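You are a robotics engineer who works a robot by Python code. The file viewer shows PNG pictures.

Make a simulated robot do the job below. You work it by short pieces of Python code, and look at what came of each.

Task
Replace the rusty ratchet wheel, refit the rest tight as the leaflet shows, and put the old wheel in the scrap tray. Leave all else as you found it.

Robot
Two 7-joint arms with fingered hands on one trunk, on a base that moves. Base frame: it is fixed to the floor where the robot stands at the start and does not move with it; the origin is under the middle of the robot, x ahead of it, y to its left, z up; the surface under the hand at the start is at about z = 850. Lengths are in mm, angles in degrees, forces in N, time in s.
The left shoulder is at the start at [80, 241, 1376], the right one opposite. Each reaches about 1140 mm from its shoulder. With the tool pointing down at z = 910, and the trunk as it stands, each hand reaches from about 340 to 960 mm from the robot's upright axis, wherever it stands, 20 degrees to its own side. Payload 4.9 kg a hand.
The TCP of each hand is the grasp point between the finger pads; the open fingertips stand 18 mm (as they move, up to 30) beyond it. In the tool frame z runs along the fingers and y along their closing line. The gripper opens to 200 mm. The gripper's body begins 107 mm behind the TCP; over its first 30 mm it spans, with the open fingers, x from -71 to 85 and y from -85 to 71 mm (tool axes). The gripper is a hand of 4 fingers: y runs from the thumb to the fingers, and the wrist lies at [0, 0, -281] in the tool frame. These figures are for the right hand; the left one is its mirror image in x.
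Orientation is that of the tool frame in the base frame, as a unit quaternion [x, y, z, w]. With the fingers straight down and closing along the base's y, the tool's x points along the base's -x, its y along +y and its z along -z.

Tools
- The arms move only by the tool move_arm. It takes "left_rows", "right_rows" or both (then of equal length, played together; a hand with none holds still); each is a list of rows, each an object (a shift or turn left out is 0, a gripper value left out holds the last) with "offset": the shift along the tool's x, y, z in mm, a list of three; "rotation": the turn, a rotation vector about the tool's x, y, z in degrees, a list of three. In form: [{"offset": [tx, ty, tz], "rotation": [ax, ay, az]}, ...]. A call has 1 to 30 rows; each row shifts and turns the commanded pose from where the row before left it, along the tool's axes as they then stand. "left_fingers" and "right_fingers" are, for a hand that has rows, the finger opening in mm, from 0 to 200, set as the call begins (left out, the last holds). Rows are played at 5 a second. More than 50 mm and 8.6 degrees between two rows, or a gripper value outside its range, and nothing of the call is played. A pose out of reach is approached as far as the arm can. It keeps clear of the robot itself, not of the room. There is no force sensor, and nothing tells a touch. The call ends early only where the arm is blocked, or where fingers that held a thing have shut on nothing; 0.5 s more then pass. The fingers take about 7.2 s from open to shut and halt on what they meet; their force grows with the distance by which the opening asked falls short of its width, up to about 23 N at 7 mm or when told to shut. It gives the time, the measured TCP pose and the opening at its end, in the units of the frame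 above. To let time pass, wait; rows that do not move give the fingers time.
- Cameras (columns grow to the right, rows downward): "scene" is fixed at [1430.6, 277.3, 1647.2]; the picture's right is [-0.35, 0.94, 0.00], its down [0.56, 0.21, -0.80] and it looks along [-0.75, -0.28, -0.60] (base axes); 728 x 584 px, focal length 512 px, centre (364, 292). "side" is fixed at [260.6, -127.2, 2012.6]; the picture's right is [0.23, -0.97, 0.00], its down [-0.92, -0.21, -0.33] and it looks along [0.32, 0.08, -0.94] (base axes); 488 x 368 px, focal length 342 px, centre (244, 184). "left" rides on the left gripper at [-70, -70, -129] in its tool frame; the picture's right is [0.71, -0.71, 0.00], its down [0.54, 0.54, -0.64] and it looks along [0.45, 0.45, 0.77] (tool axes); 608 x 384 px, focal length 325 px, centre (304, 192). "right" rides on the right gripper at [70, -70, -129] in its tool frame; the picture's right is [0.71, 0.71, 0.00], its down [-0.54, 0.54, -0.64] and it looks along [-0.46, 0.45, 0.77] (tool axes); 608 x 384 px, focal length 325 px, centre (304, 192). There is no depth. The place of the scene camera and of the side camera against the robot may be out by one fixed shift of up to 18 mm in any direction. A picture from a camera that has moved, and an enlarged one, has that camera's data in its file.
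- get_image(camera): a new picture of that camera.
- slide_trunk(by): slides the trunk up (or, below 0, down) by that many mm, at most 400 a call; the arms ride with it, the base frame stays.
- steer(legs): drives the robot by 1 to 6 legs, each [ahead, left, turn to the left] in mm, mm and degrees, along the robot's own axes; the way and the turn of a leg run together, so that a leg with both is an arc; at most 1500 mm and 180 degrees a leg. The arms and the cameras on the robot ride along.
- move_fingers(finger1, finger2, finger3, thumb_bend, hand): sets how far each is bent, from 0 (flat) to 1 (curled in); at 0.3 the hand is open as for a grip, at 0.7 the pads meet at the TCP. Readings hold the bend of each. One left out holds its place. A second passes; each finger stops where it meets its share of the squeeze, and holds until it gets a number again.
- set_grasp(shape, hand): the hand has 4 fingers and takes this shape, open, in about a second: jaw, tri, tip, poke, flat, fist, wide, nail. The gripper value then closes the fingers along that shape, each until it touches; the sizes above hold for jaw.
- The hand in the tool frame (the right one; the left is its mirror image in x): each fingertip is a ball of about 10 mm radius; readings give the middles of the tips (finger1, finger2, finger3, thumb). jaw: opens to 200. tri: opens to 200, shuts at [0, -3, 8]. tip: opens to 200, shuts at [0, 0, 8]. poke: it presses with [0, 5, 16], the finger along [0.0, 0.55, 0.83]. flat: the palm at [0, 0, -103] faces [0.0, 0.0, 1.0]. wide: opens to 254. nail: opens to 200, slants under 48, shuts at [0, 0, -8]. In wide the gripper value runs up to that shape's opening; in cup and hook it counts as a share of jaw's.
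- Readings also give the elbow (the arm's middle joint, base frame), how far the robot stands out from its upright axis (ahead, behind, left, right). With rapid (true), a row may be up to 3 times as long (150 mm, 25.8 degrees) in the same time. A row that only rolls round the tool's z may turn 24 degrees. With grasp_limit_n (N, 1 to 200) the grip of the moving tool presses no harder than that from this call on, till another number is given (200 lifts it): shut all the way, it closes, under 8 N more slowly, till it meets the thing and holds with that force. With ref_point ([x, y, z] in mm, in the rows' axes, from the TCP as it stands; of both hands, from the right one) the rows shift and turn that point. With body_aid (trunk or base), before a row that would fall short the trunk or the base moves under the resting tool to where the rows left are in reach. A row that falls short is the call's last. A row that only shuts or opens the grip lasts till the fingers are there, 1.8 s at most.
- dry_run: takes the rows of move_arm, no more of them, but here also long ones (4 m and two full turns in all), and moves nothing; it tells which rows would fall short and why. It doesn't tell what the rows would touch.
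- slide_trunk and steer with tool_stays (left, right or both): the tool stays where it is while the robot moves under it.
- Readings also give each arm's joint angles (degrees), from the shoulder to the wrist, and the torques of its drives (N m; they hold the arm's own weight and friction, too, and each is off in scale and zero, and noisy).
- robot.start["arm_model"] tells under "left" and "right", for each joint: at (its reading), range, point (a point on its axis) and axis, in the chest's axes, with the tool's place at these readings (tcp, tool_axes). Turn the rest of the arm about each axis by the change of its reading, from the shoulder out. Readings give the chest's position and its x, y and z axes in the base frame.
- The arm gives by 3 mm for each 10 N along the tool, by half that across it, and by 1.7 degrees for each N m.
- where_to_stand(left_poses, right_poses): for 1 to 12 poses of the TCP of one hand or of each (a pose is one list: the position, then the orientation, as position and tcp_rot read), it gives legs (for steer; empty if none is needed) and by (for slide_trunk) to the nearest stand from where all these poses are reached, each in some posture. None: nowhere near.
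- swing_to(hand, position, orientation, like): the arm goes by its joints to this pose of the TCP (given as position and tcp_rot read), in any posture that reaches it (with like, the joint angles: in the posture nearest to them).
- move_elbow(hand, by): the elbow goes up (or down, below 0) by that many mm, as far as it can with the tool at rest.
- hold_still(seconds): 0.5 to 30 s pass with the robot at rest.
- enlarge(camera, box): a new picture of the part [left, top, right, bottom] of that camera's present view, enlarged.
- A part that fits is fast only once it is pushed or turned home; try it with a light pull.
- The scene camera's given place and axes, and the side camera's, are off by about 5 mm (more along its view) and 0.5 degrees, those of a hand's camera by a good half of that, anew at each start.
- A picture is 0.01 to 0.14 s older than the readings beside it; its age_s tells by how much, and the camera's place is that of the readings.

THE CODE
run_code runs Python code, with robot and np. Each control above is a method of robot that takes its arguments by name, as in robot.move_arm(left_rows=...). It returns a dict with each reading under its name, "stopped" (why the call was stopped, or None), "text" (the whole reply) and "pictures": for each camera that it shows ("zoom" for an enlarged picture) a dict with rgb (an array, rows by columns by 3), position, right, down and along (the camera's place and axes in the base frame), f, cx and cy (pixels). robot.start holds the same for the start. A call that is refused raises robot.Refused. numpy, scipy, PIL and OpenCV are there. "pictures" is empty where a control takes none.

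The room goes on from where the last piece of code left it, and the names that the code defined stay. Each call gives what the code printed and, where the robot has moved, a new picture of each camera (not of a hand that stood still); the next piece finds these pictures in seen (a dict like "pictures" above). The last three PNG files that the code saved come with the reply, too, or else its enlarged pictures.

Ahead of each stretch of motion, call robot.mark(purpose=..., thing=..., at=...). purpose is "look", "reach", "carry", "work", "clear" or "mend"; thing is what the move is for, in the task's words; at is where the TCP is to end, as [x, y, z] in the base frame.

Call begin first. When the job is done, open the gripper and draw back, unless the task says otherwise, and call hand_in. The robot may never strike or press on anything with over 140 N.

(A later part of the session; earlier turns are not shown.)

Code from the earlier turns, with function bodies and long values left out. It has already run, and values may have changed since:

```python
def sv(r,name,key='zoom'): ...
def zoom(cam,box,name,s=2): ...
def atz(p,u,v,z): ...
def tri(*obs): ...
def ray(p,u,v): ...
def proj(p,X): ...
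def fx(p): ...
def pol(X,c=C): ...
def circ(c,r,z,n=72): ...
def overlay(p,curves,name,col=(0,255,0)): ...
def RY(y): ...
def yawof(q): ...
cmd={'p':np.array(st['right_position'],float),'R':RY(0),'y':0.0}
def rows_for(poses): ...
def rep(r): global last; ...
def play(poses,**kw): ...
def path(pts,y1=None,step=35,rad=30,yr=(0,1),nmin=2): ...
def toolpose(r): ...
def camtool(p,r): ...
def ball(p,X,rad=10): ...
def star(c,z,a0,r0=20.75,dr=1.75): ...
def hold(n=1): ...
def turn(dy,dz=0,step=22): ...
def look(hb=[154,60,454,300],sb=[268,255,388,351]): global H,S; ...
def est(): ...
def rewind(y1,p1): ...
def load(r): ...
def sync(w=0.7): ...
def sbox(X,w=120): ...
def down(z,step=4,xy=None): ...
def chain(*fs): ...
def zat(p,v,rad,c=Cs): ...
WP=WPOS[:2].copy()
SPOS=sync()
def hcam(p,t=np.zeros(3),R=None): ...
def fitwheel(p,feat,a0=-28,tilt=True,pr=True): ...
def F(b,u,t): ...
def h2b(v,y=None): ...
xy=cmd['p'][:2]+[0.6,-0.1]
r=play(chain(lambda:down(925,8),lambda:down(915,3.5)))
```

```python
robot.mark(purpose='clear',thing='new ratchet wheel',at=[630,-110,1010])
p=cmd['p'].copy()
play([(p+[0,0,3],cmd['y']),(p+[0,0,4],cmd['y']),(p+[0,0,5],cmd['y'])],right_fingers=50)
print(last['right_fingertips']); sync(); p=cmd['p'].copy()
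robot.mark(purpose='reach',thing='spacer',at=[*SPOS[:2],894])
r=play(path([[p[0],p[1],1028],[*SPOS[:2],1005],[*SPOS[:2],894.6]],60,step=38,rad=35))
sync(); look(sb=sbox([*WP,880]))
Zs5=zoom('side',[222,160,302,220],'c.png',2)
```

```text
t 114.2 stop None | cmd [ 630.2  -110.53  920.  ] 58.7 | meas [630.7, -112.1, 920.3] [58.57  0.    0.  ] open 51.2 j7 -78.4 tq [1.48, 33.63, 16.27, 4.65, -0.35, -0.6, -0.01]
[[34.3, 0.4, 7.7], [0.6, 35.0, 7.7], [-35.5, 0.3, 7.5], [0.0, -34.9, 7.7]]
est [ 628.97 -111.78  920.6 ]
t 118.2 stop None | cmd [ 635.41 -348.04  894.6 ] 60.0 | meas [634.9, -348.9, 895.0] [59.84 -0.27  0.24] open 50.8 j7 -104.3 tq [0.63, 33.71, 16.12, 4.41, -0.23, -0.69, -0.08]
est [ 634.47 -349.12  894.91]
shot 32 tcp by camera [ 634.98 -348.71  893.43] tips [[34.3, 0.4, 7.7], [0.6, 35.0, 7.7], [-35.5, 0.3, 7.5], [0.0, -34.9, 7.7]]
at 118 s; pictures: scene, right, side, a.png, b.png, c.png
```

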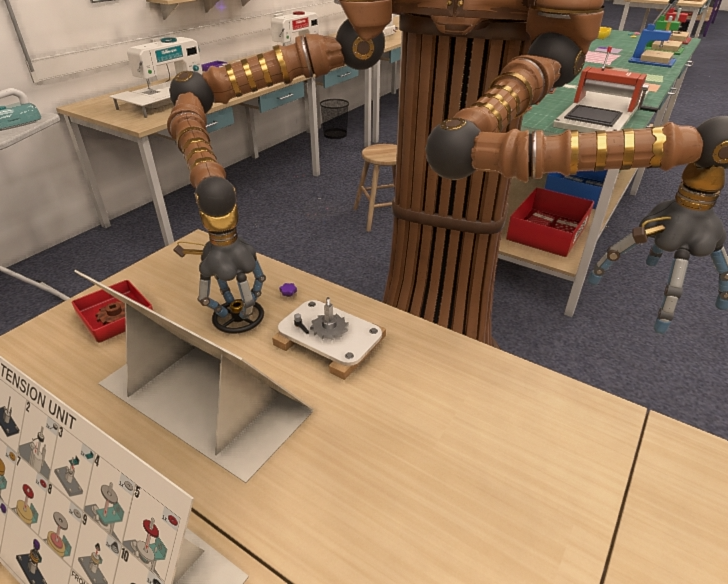

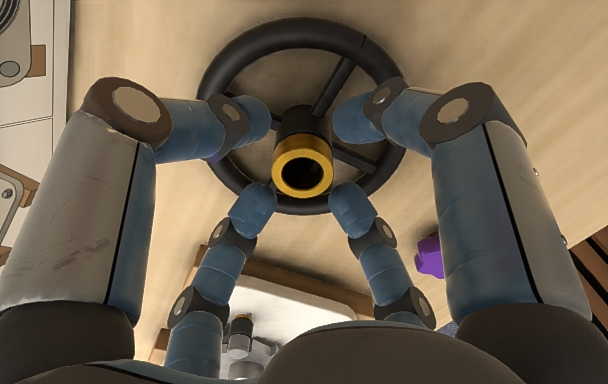

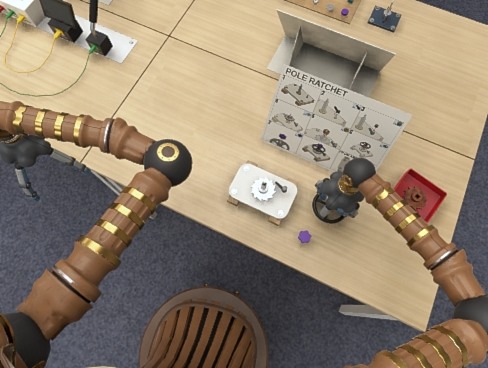

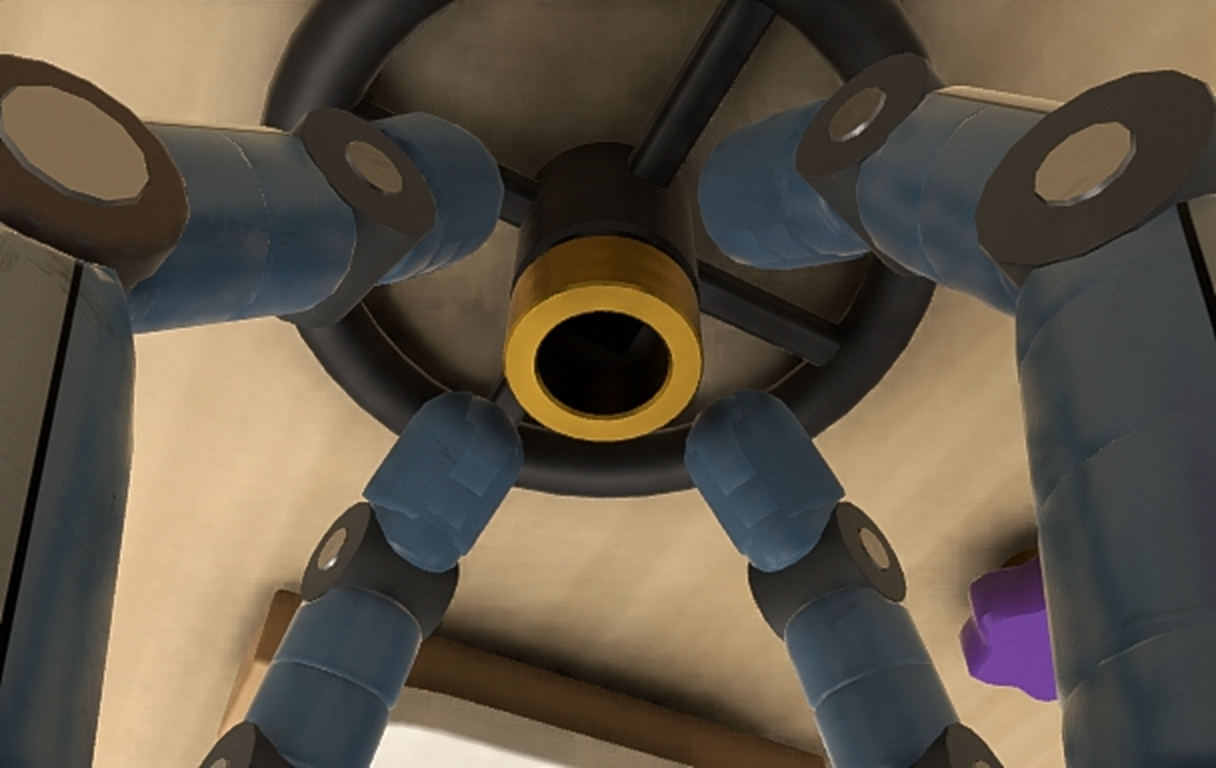

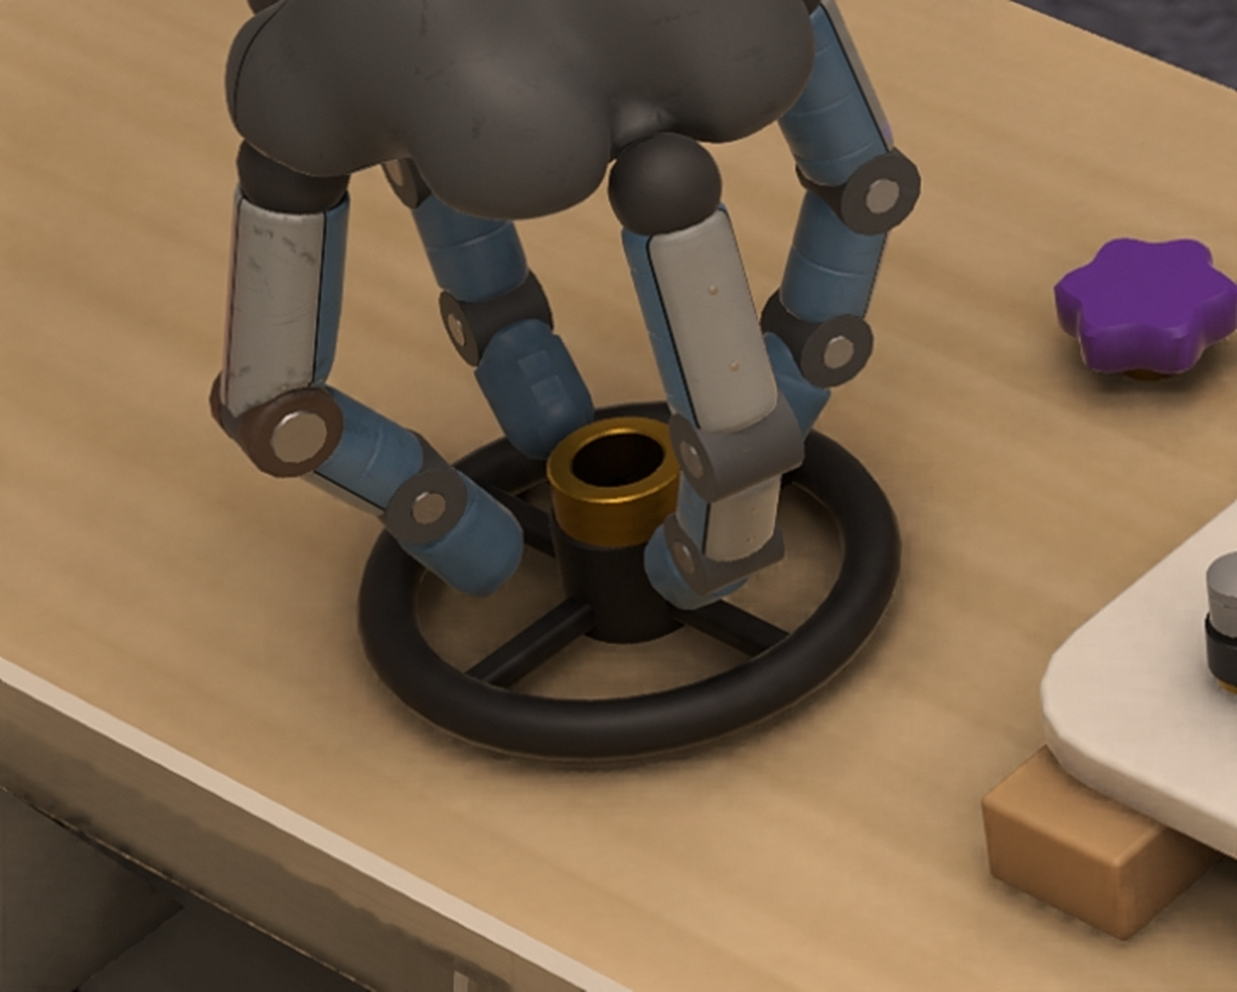

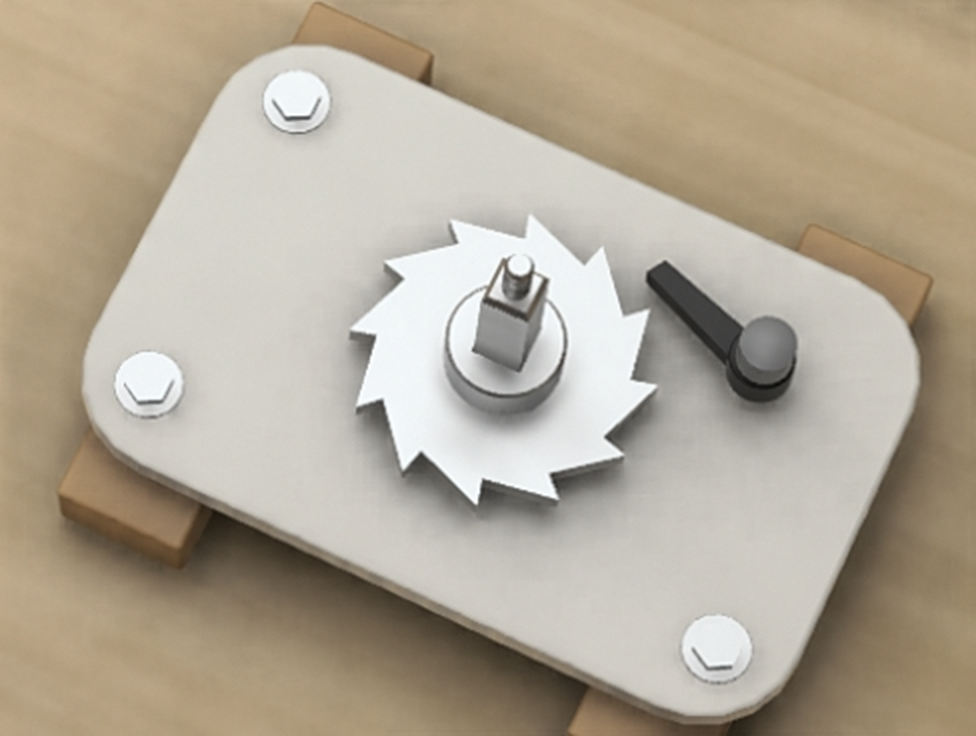

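```python
play(hold(),right_fingers=15); sync(); p=cmd['p'].copy()
C=np.array([630.0,-110.2])
robot.mark(purpose='carry',thing='spacer',at=[*C,928])
r=play(chain(lambda:down(p[2]+10,5),lambda:path([[p[0],p[1],990],[C[0],C[1]-60,1022],[*C,1022],[*C,990]],step=36,rad=40),lambda:down(973,9)))
sync(); look(sb=[268,245,388,341])
```

```text
t 119.5 stop None | cmd [ 634.75 -348.79  894.82] 60.0 | meas [634.8, -348.8, 894.9] [59.84 -0.11  0.2 ] open 30.2 j7 -104.3 tq [0.97, 33.4, 16.3, 4.38, -0.34, -0.49, -0.03]
est [ 634.32 -349.19  894.69]
t 123.4 stop None | cmd [ 630.  -110.2  973. ] 60.0 | meas [633.3, -109.6, 973.5] [59.84 -0.11  0.2 ] open 30.7 j7 -79.3 tq [1.64, 33.33, 17.18, 3.8, -0.32, -0.55, -0.05]
est [ 632.12 -108.89  973.99]
shot 33 tcp by camera [ 631.88 -107.56  973.08] tips [[21.4, 0.0, 7.1], [0.8, 23.1, 7.2], [-22.6, 0.8, 5.7], [-0.3, -21.5, 5.8]]
at 123 s; pictures: scene, right, side, a.png, b.png
```

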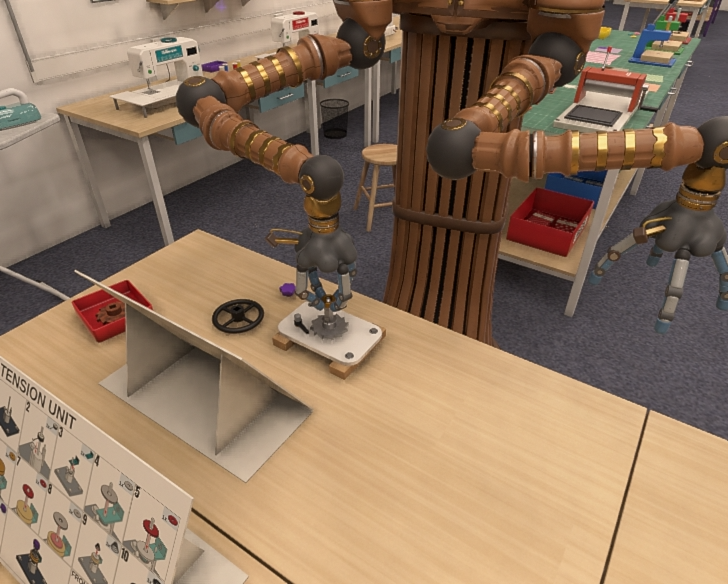

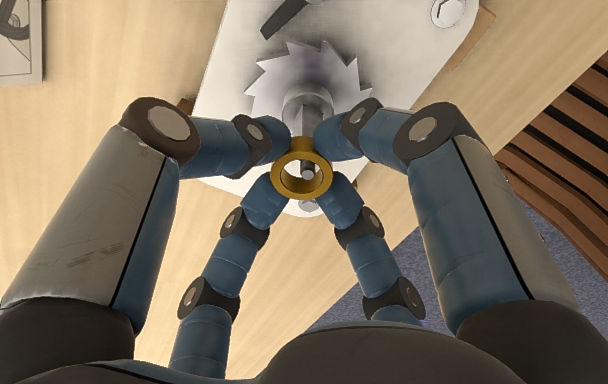

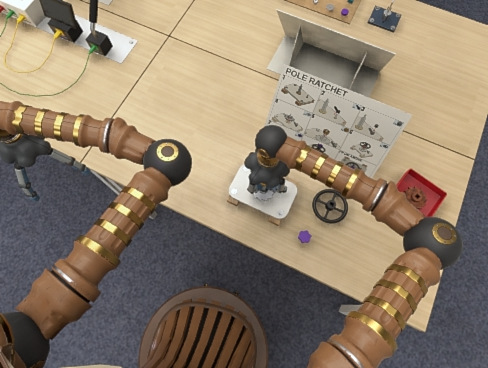

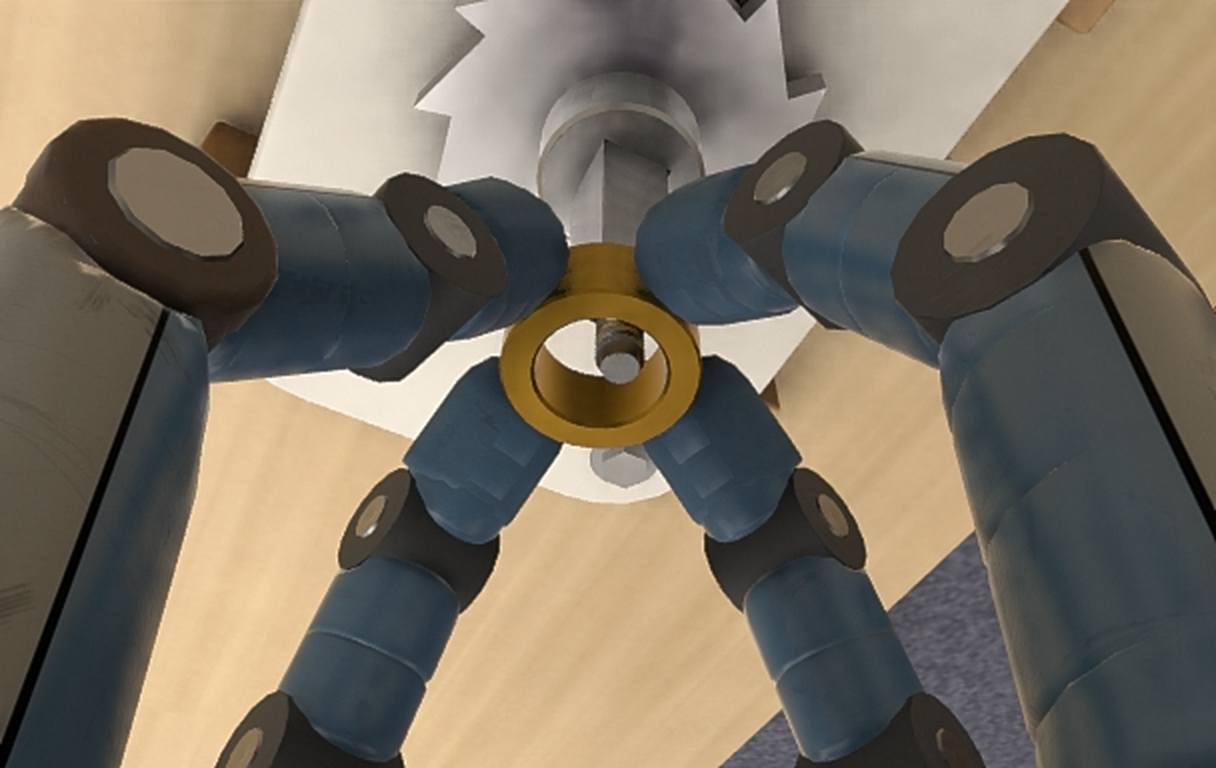

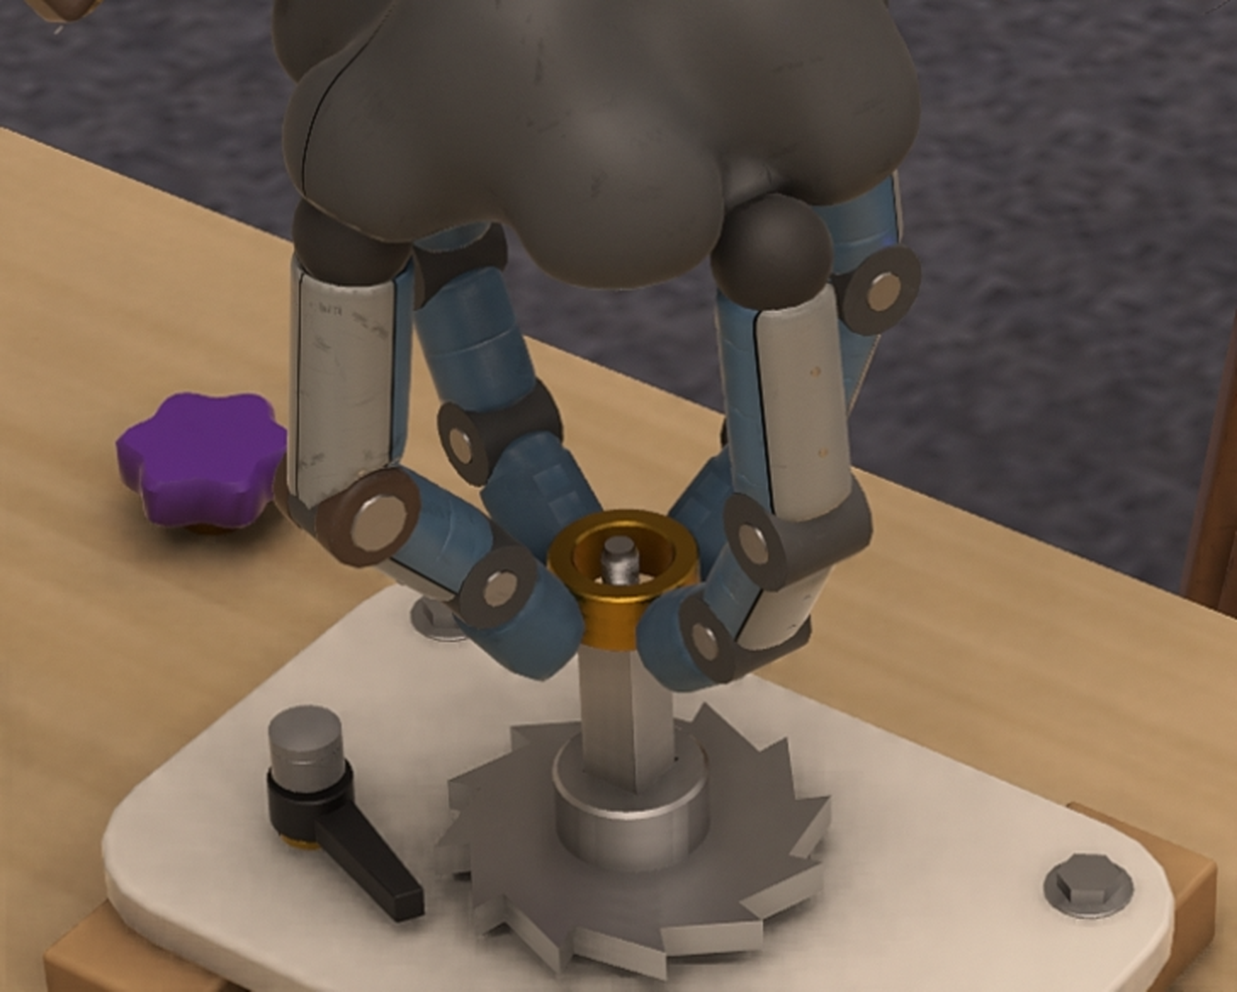

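```python
def corr(hand_mm,scene_mm):
    # hand_mm: target lies this far to the right in the hand picture; scene_mm: likewise in the scene picture
    a=np.radians(135+cmd['y']); b=np.radians(115)
    return np.linalg.solve([[np.cos(a),np.sin(a)],[np.cos(b),np.sin(b)]],[hand_mm,scene_mm])
d=corr(2.4,-0.8); print(d)
xy=cmd['p'][:2]+d
r=play(chain(lambda:down(971.5,2.5,xy),lambda:down(962,4))); print(est(),load(r)); look(sb=[268,245,388,341])
```

```text
[-2.   -1.81]
t 124.7 stop None | cmd [ 629.49 -111.1   962.  ] 60.0 | meas [630.4, -112.2, 960.7] [59.84 -0.11  0.2 ] open 30.7 j7 -79.2 tq [1.51, 33.26, 16.59, 4.01, -0.32, -0.54, -0.12]
[ 629.52 -112.54  961.19] 49.849999999999994
shot 34 tcp by camera [ 629.58 -112.26  960.28] tips [[21.4, 0.0, 7.1], [0.8, 23.1, 7.2], [-22.6, 0.8, 5.7], [-0.3, -21.5, 5.8]]
at 125 s; pictures: scene, right, side, a.png, b.png
```

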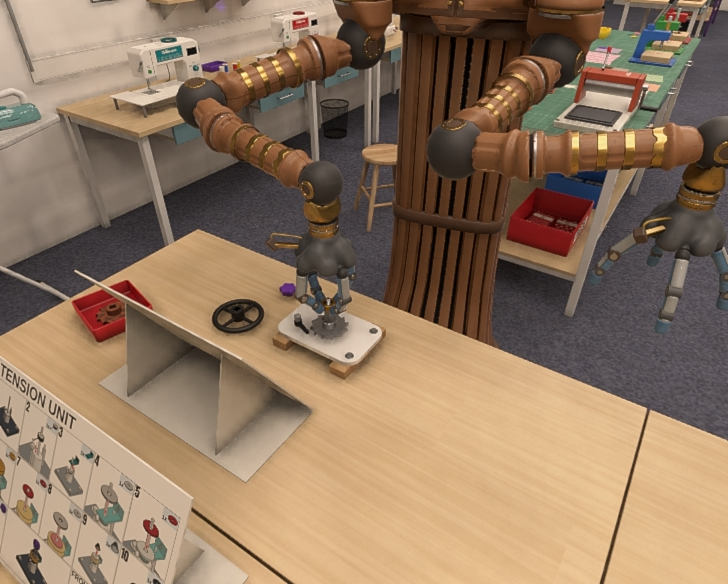

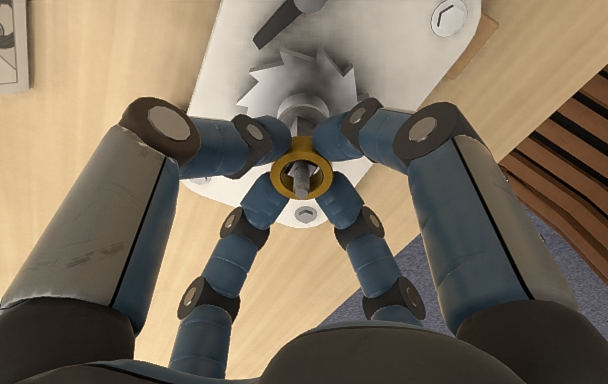

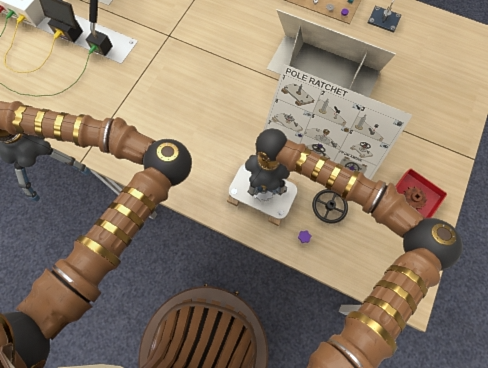

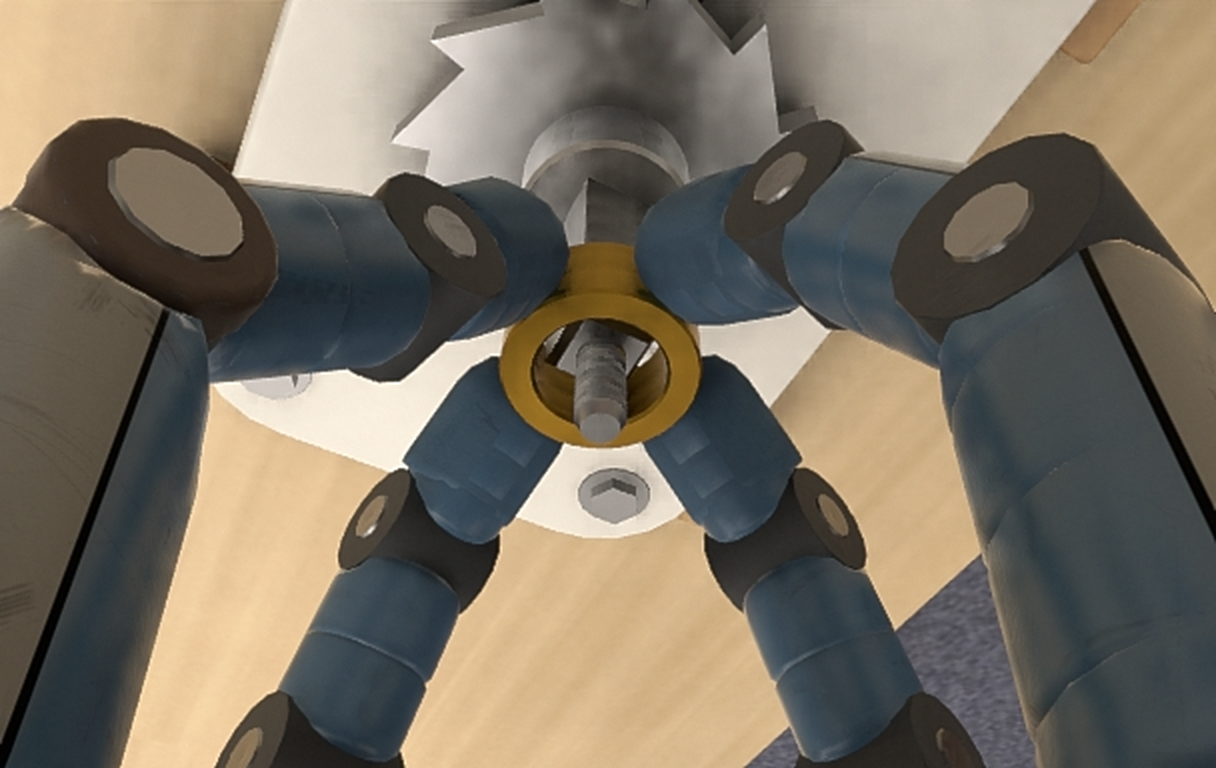

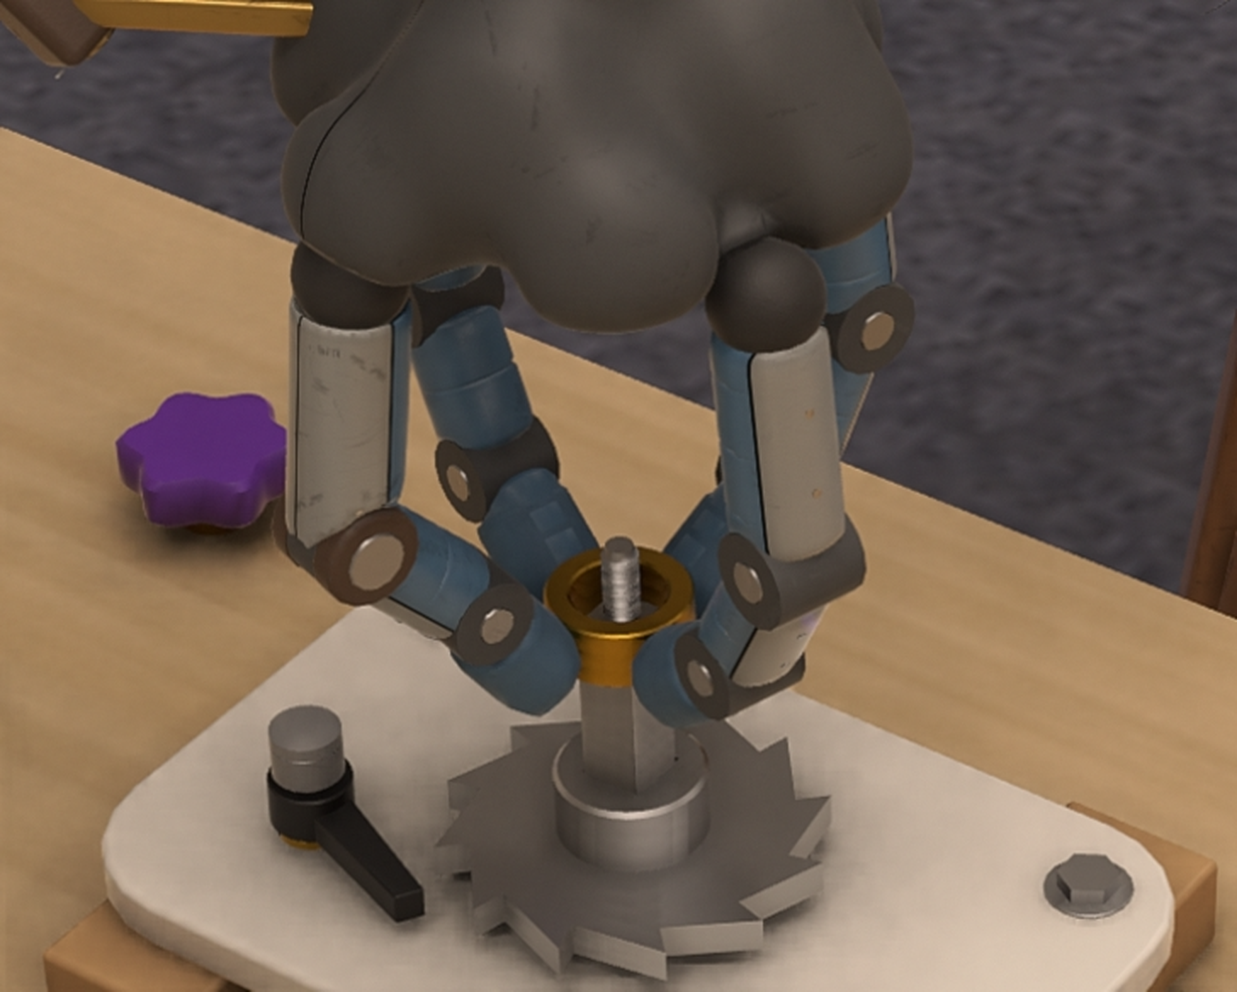

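```python
sync(); xy=cmd['p'][:2]+corr(0,0.5)
r=play(chain(lambda:down(934,8,xy),lambda:down(925.5,3))); print(est(),load(r)); look()
```

```text
est [ 629.52 -112.54  961.19]
t 126.4 stop None | cmd [ 629.38 -111.62  925.5 ] 60.0 | meas [631.2, -110.9, 928.0] [59.84 -0.11  0.2 ] open 30.7 j7 -79.8 tq [0.01, 30.13, 13.46, 3.57, -0.45, -0.31, 0.0]
[ 629.47 -110.59  928.09] 43.59
shot 35 tcp by camera [ 628.68 -109.66  926.78] tips [[20.7, -1.6, 6.8], [0.5, 22.3, 7.1], [-22.6, 0.8, 5.7], [-0.3, -21.5, 5.8]]
at 126 s; pictures: scene, right, side, a.png, b.png
```

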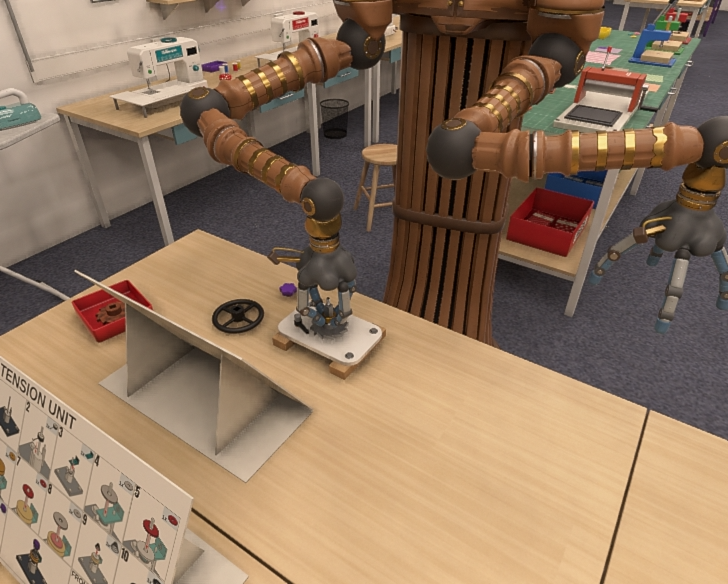

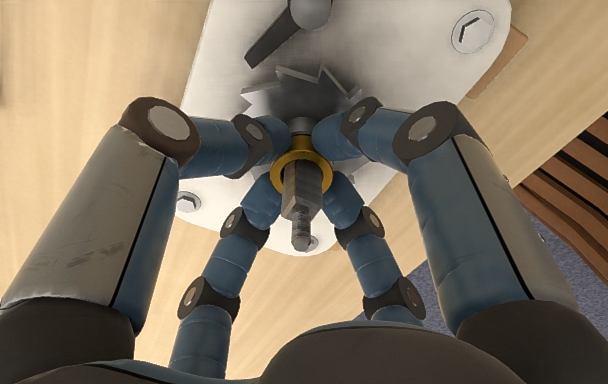

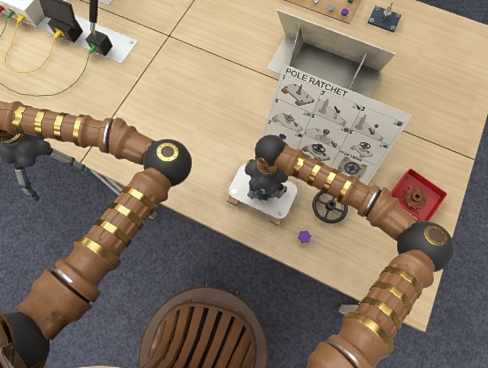

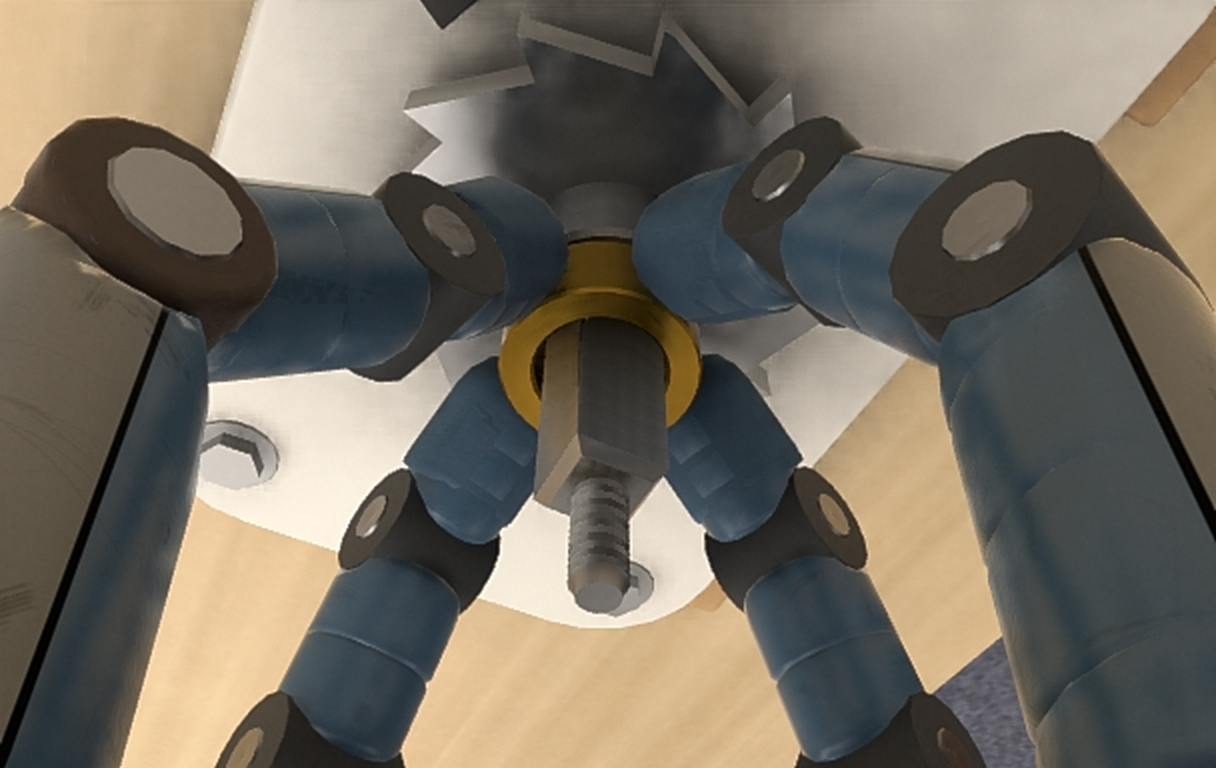

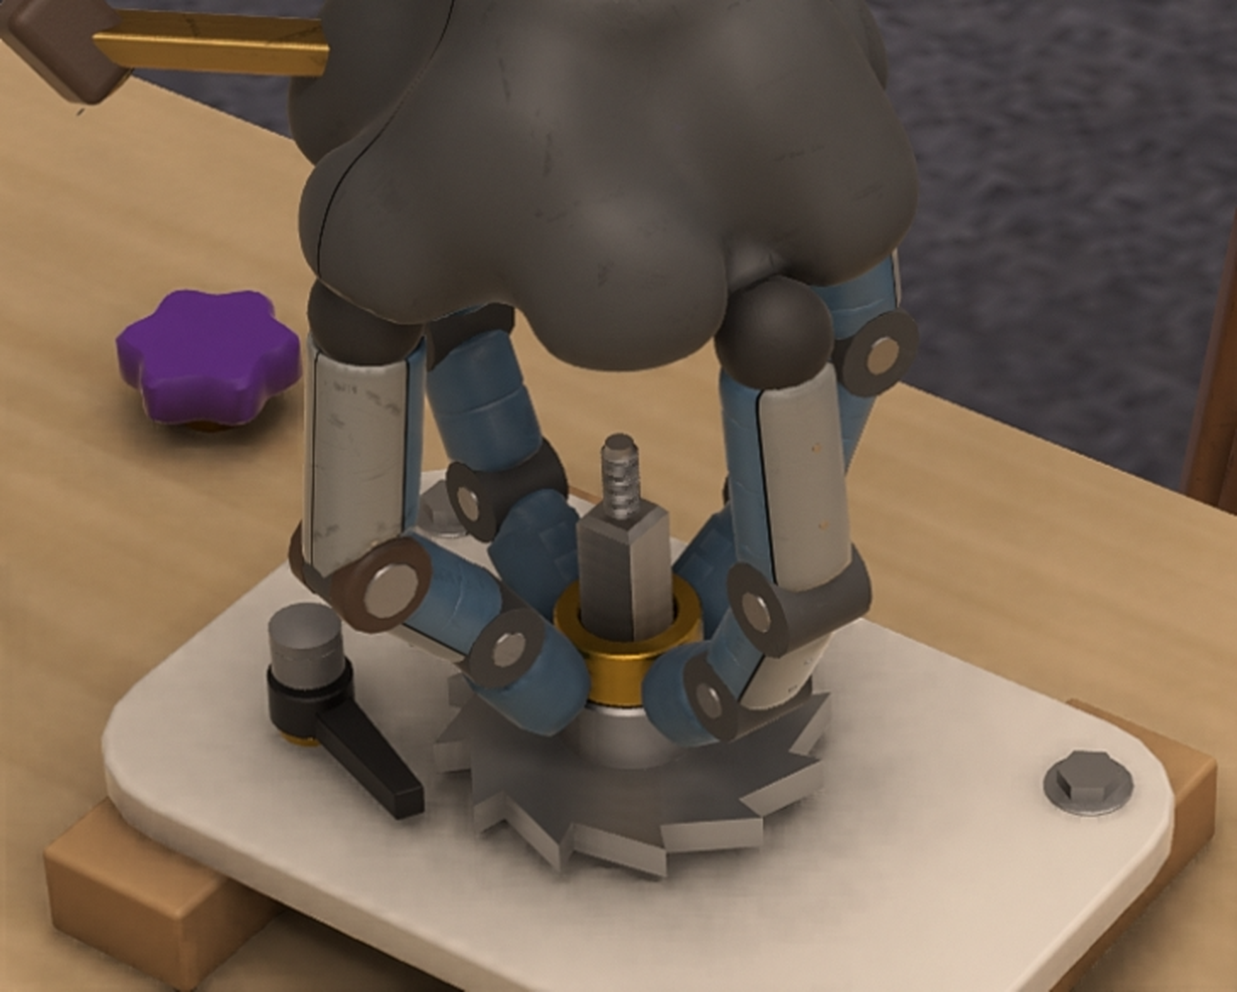

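```python
robot.mark(purpose='clear',thing='spacer',at=[630,-110,1010])
play(hold(),right_fingers=50); sync(); p=cmd['p'].copy()
robot.mark(purpose='reach',thing='handwheel',at=[*WP,875.5])
r=play(path([[p[0],p[1],1028],[*WP,1000],[*WP,875.5]],45,step=38,rad=35,yr=(0.25,0.75)))
sync(); look(sb=sbox([*WP,880]))
Zc5=zoom('scene',[268,282,388,378],'c.png',1.7)
```

```text
t 128.4 stop None | cmd [ 629.38 -111.62  925.5 ] 60.0 | meas [631.3, -110.6, 924.2] [59.84 -0.11  0.2 ] open 50.5 j7 -79.8 tq [1.65, 32.68, 16.11, 4.67, -0.46, -0.56, -0.07]
est [ 629.82 -110.39  924.39]
t 132.4 stop None | cmd [ 634.68 -348.31  875.5 ] 45.0 | meas [634.4, -348.0, 875.7] [44.67  0.06  0.15] open 50.4 j7 -89.6 tq [0.87, 32.96, 15.94, 4.92, -0.43, -0.64, 0.02]
est [ 633.34 -348.26  875.45]
shot 36 tcp by camera [ 633.34 -348.17  873.81] tips [[35.2, 0.1, 7.8], [0.3, 35.0, 8.4], [-34.4, 0.1, 8.3], [0.0, -35.4, 8.0]]
at 132 s; pictures: scene, right, side, a.png, b.png, c.png
```

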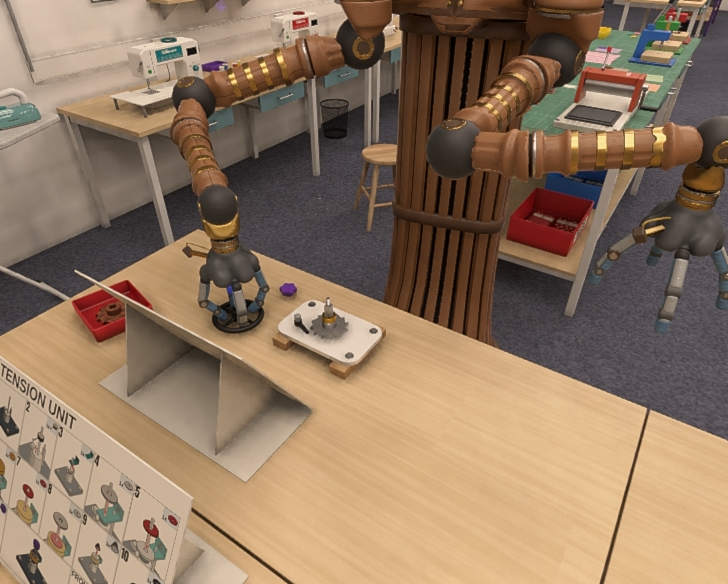

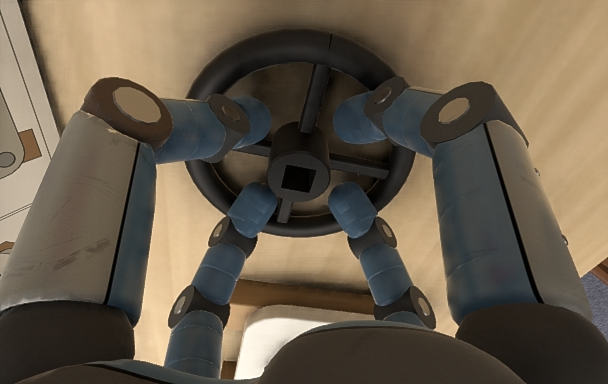

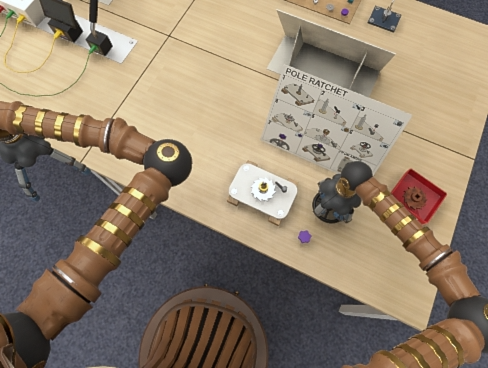

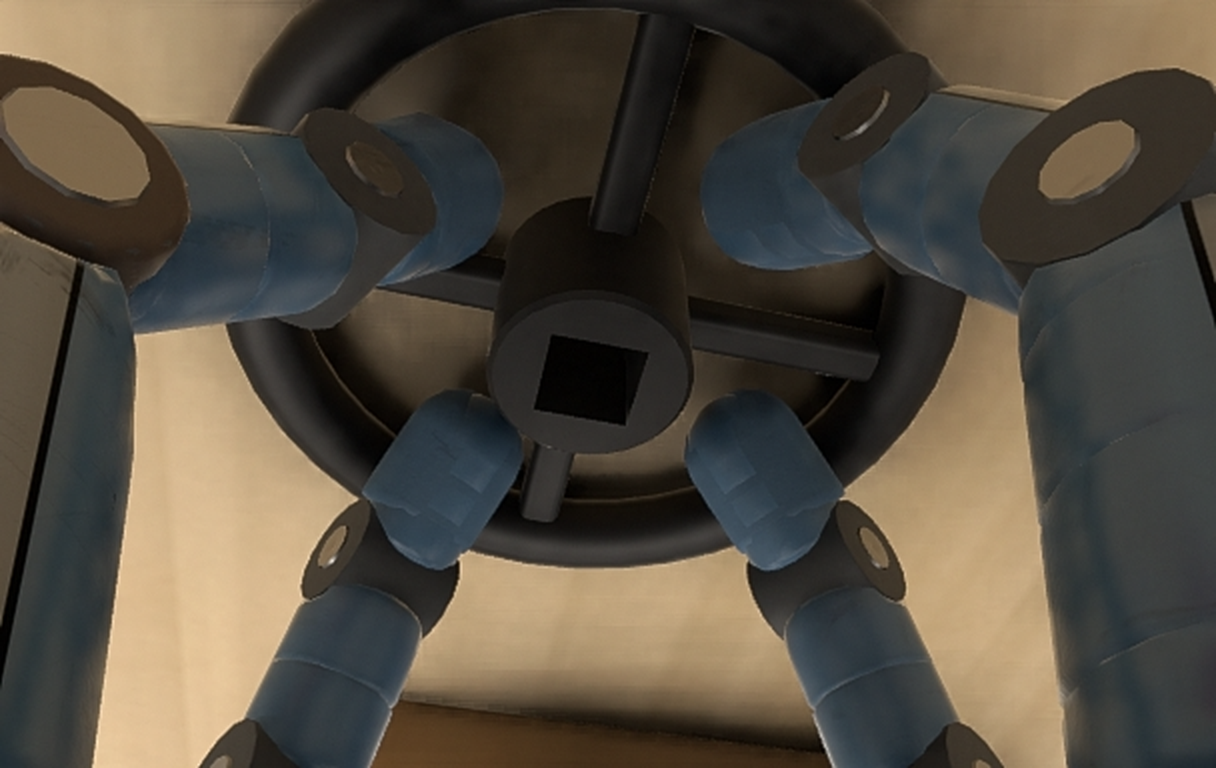

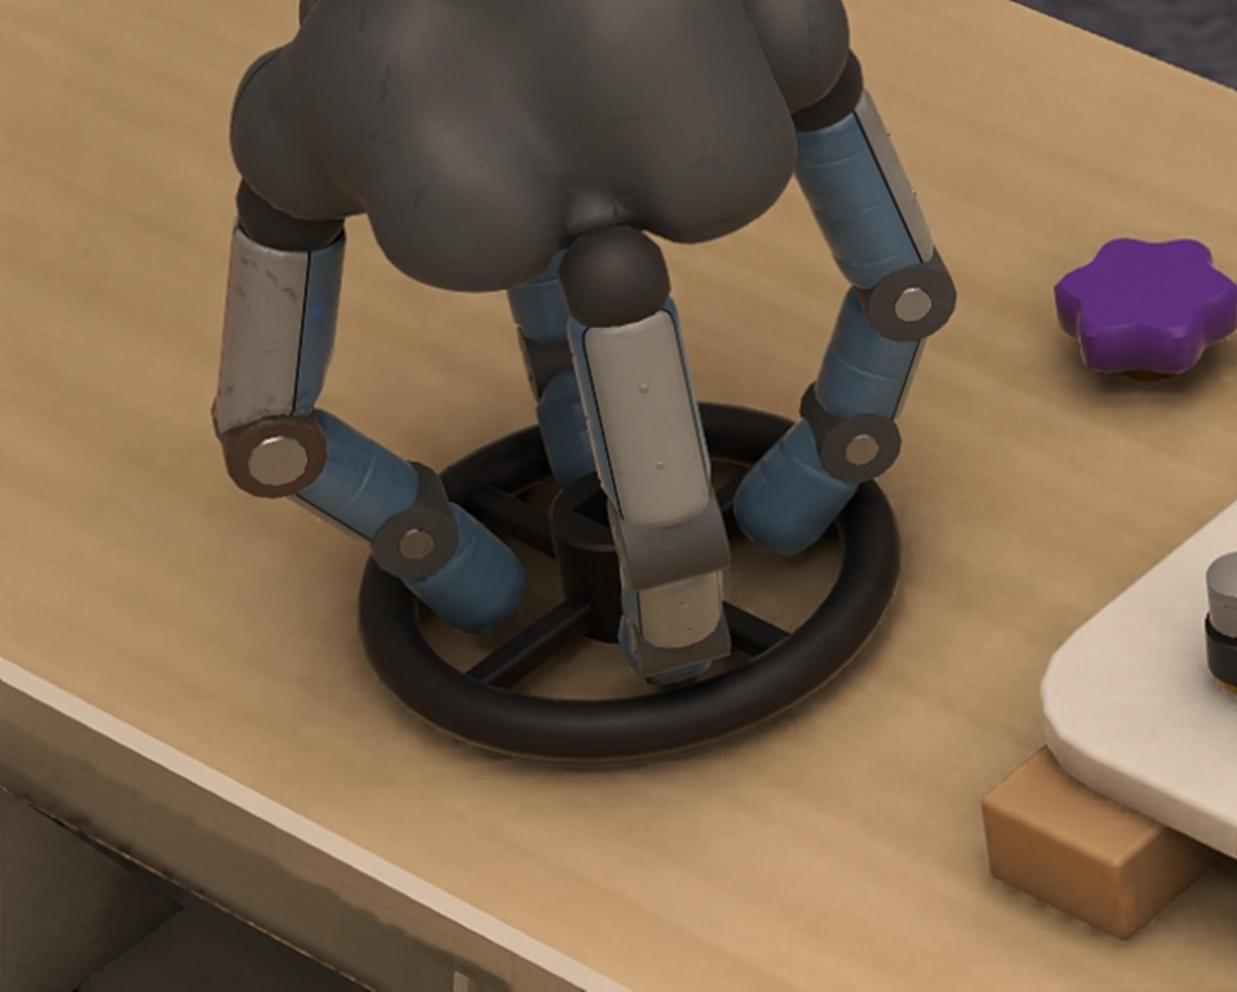

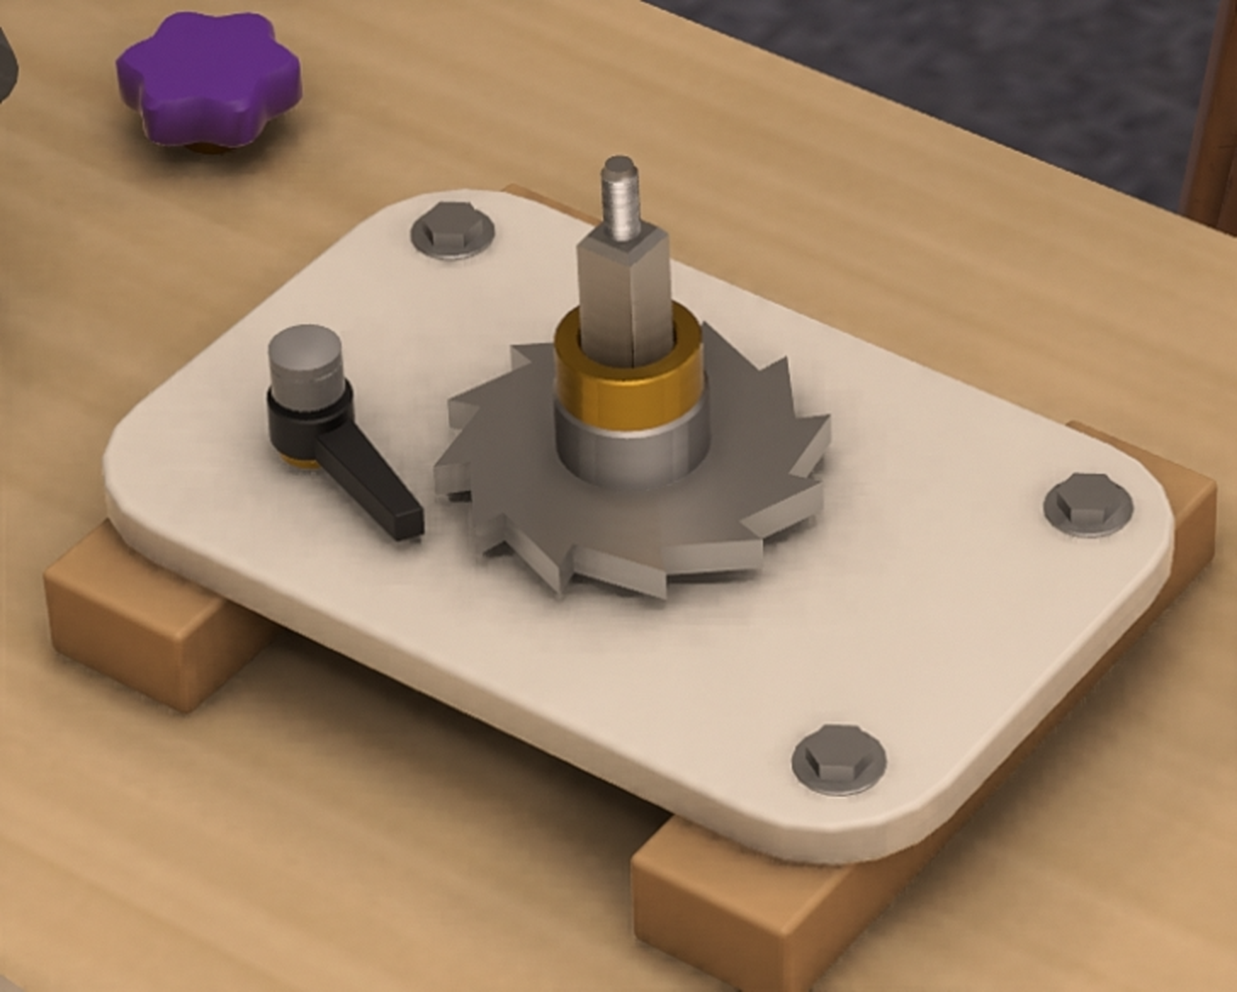

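```python
p=cmd['p']+[1.5,0,0]
play([(p,cmd['y'])]*4,right_fingers=15); sync(); p=cmd['p'].copy(); print(last['right_fingertips'])
C=np.array([629.8,-110.3])
robot.mark(purpose='carry',thing='handwheel',at=[*C,952])
r=play(chain(lambda:down(p[2]+10,4),lambda:path([[p[0],p[1],1005],[C[0],C[1]-110,1030],[*C,1030],[*C,1004]],step=36,rad=40)))
sync(); look(sb=[268,245,388,341])
```

```text
t 133.7 stop None | cmd [ 635.24 -348.27  875.47] 45.0 | meas [635.9, -348.8, 874.8] [44.67  0.06  0.15] open 29.1 j7 -89.7 tq [1.49, 34.07, 16.81, 5.78, -0.4, -0.58, -0.06]
est [ 635.14 -348.96  875.6 ]
[[23.3, -0.1, 7.0], [0.5, 22.1, 7.1], [-21.3, -0.2, 7.4], [-0.2, -20.9, 7.1]]
t 137.4 stop None | cmd [ 629.8 -110.3 1004. ] 45.0 | meas [631.1, -109.2, 1004.7] [44.67  0.21  0.09] open 29.1 j7 -63.7 tq [2.34, 33.67, 17.16, 2.63, -0.4, -0.56, 0.0]
est [ 630.47 -109.12 1004.68]
shot 37 tcp by camera [ 630.9  -108.7  1003.25] tips [[23.3, -0.1, 7.0], [0.5, 22.1, 7.1], [-21.3, -0.2, 7.4], [-0.2, -20.9, 7.1]]
at 137 s; pictures: scene, right, side, a.png, b.png
```

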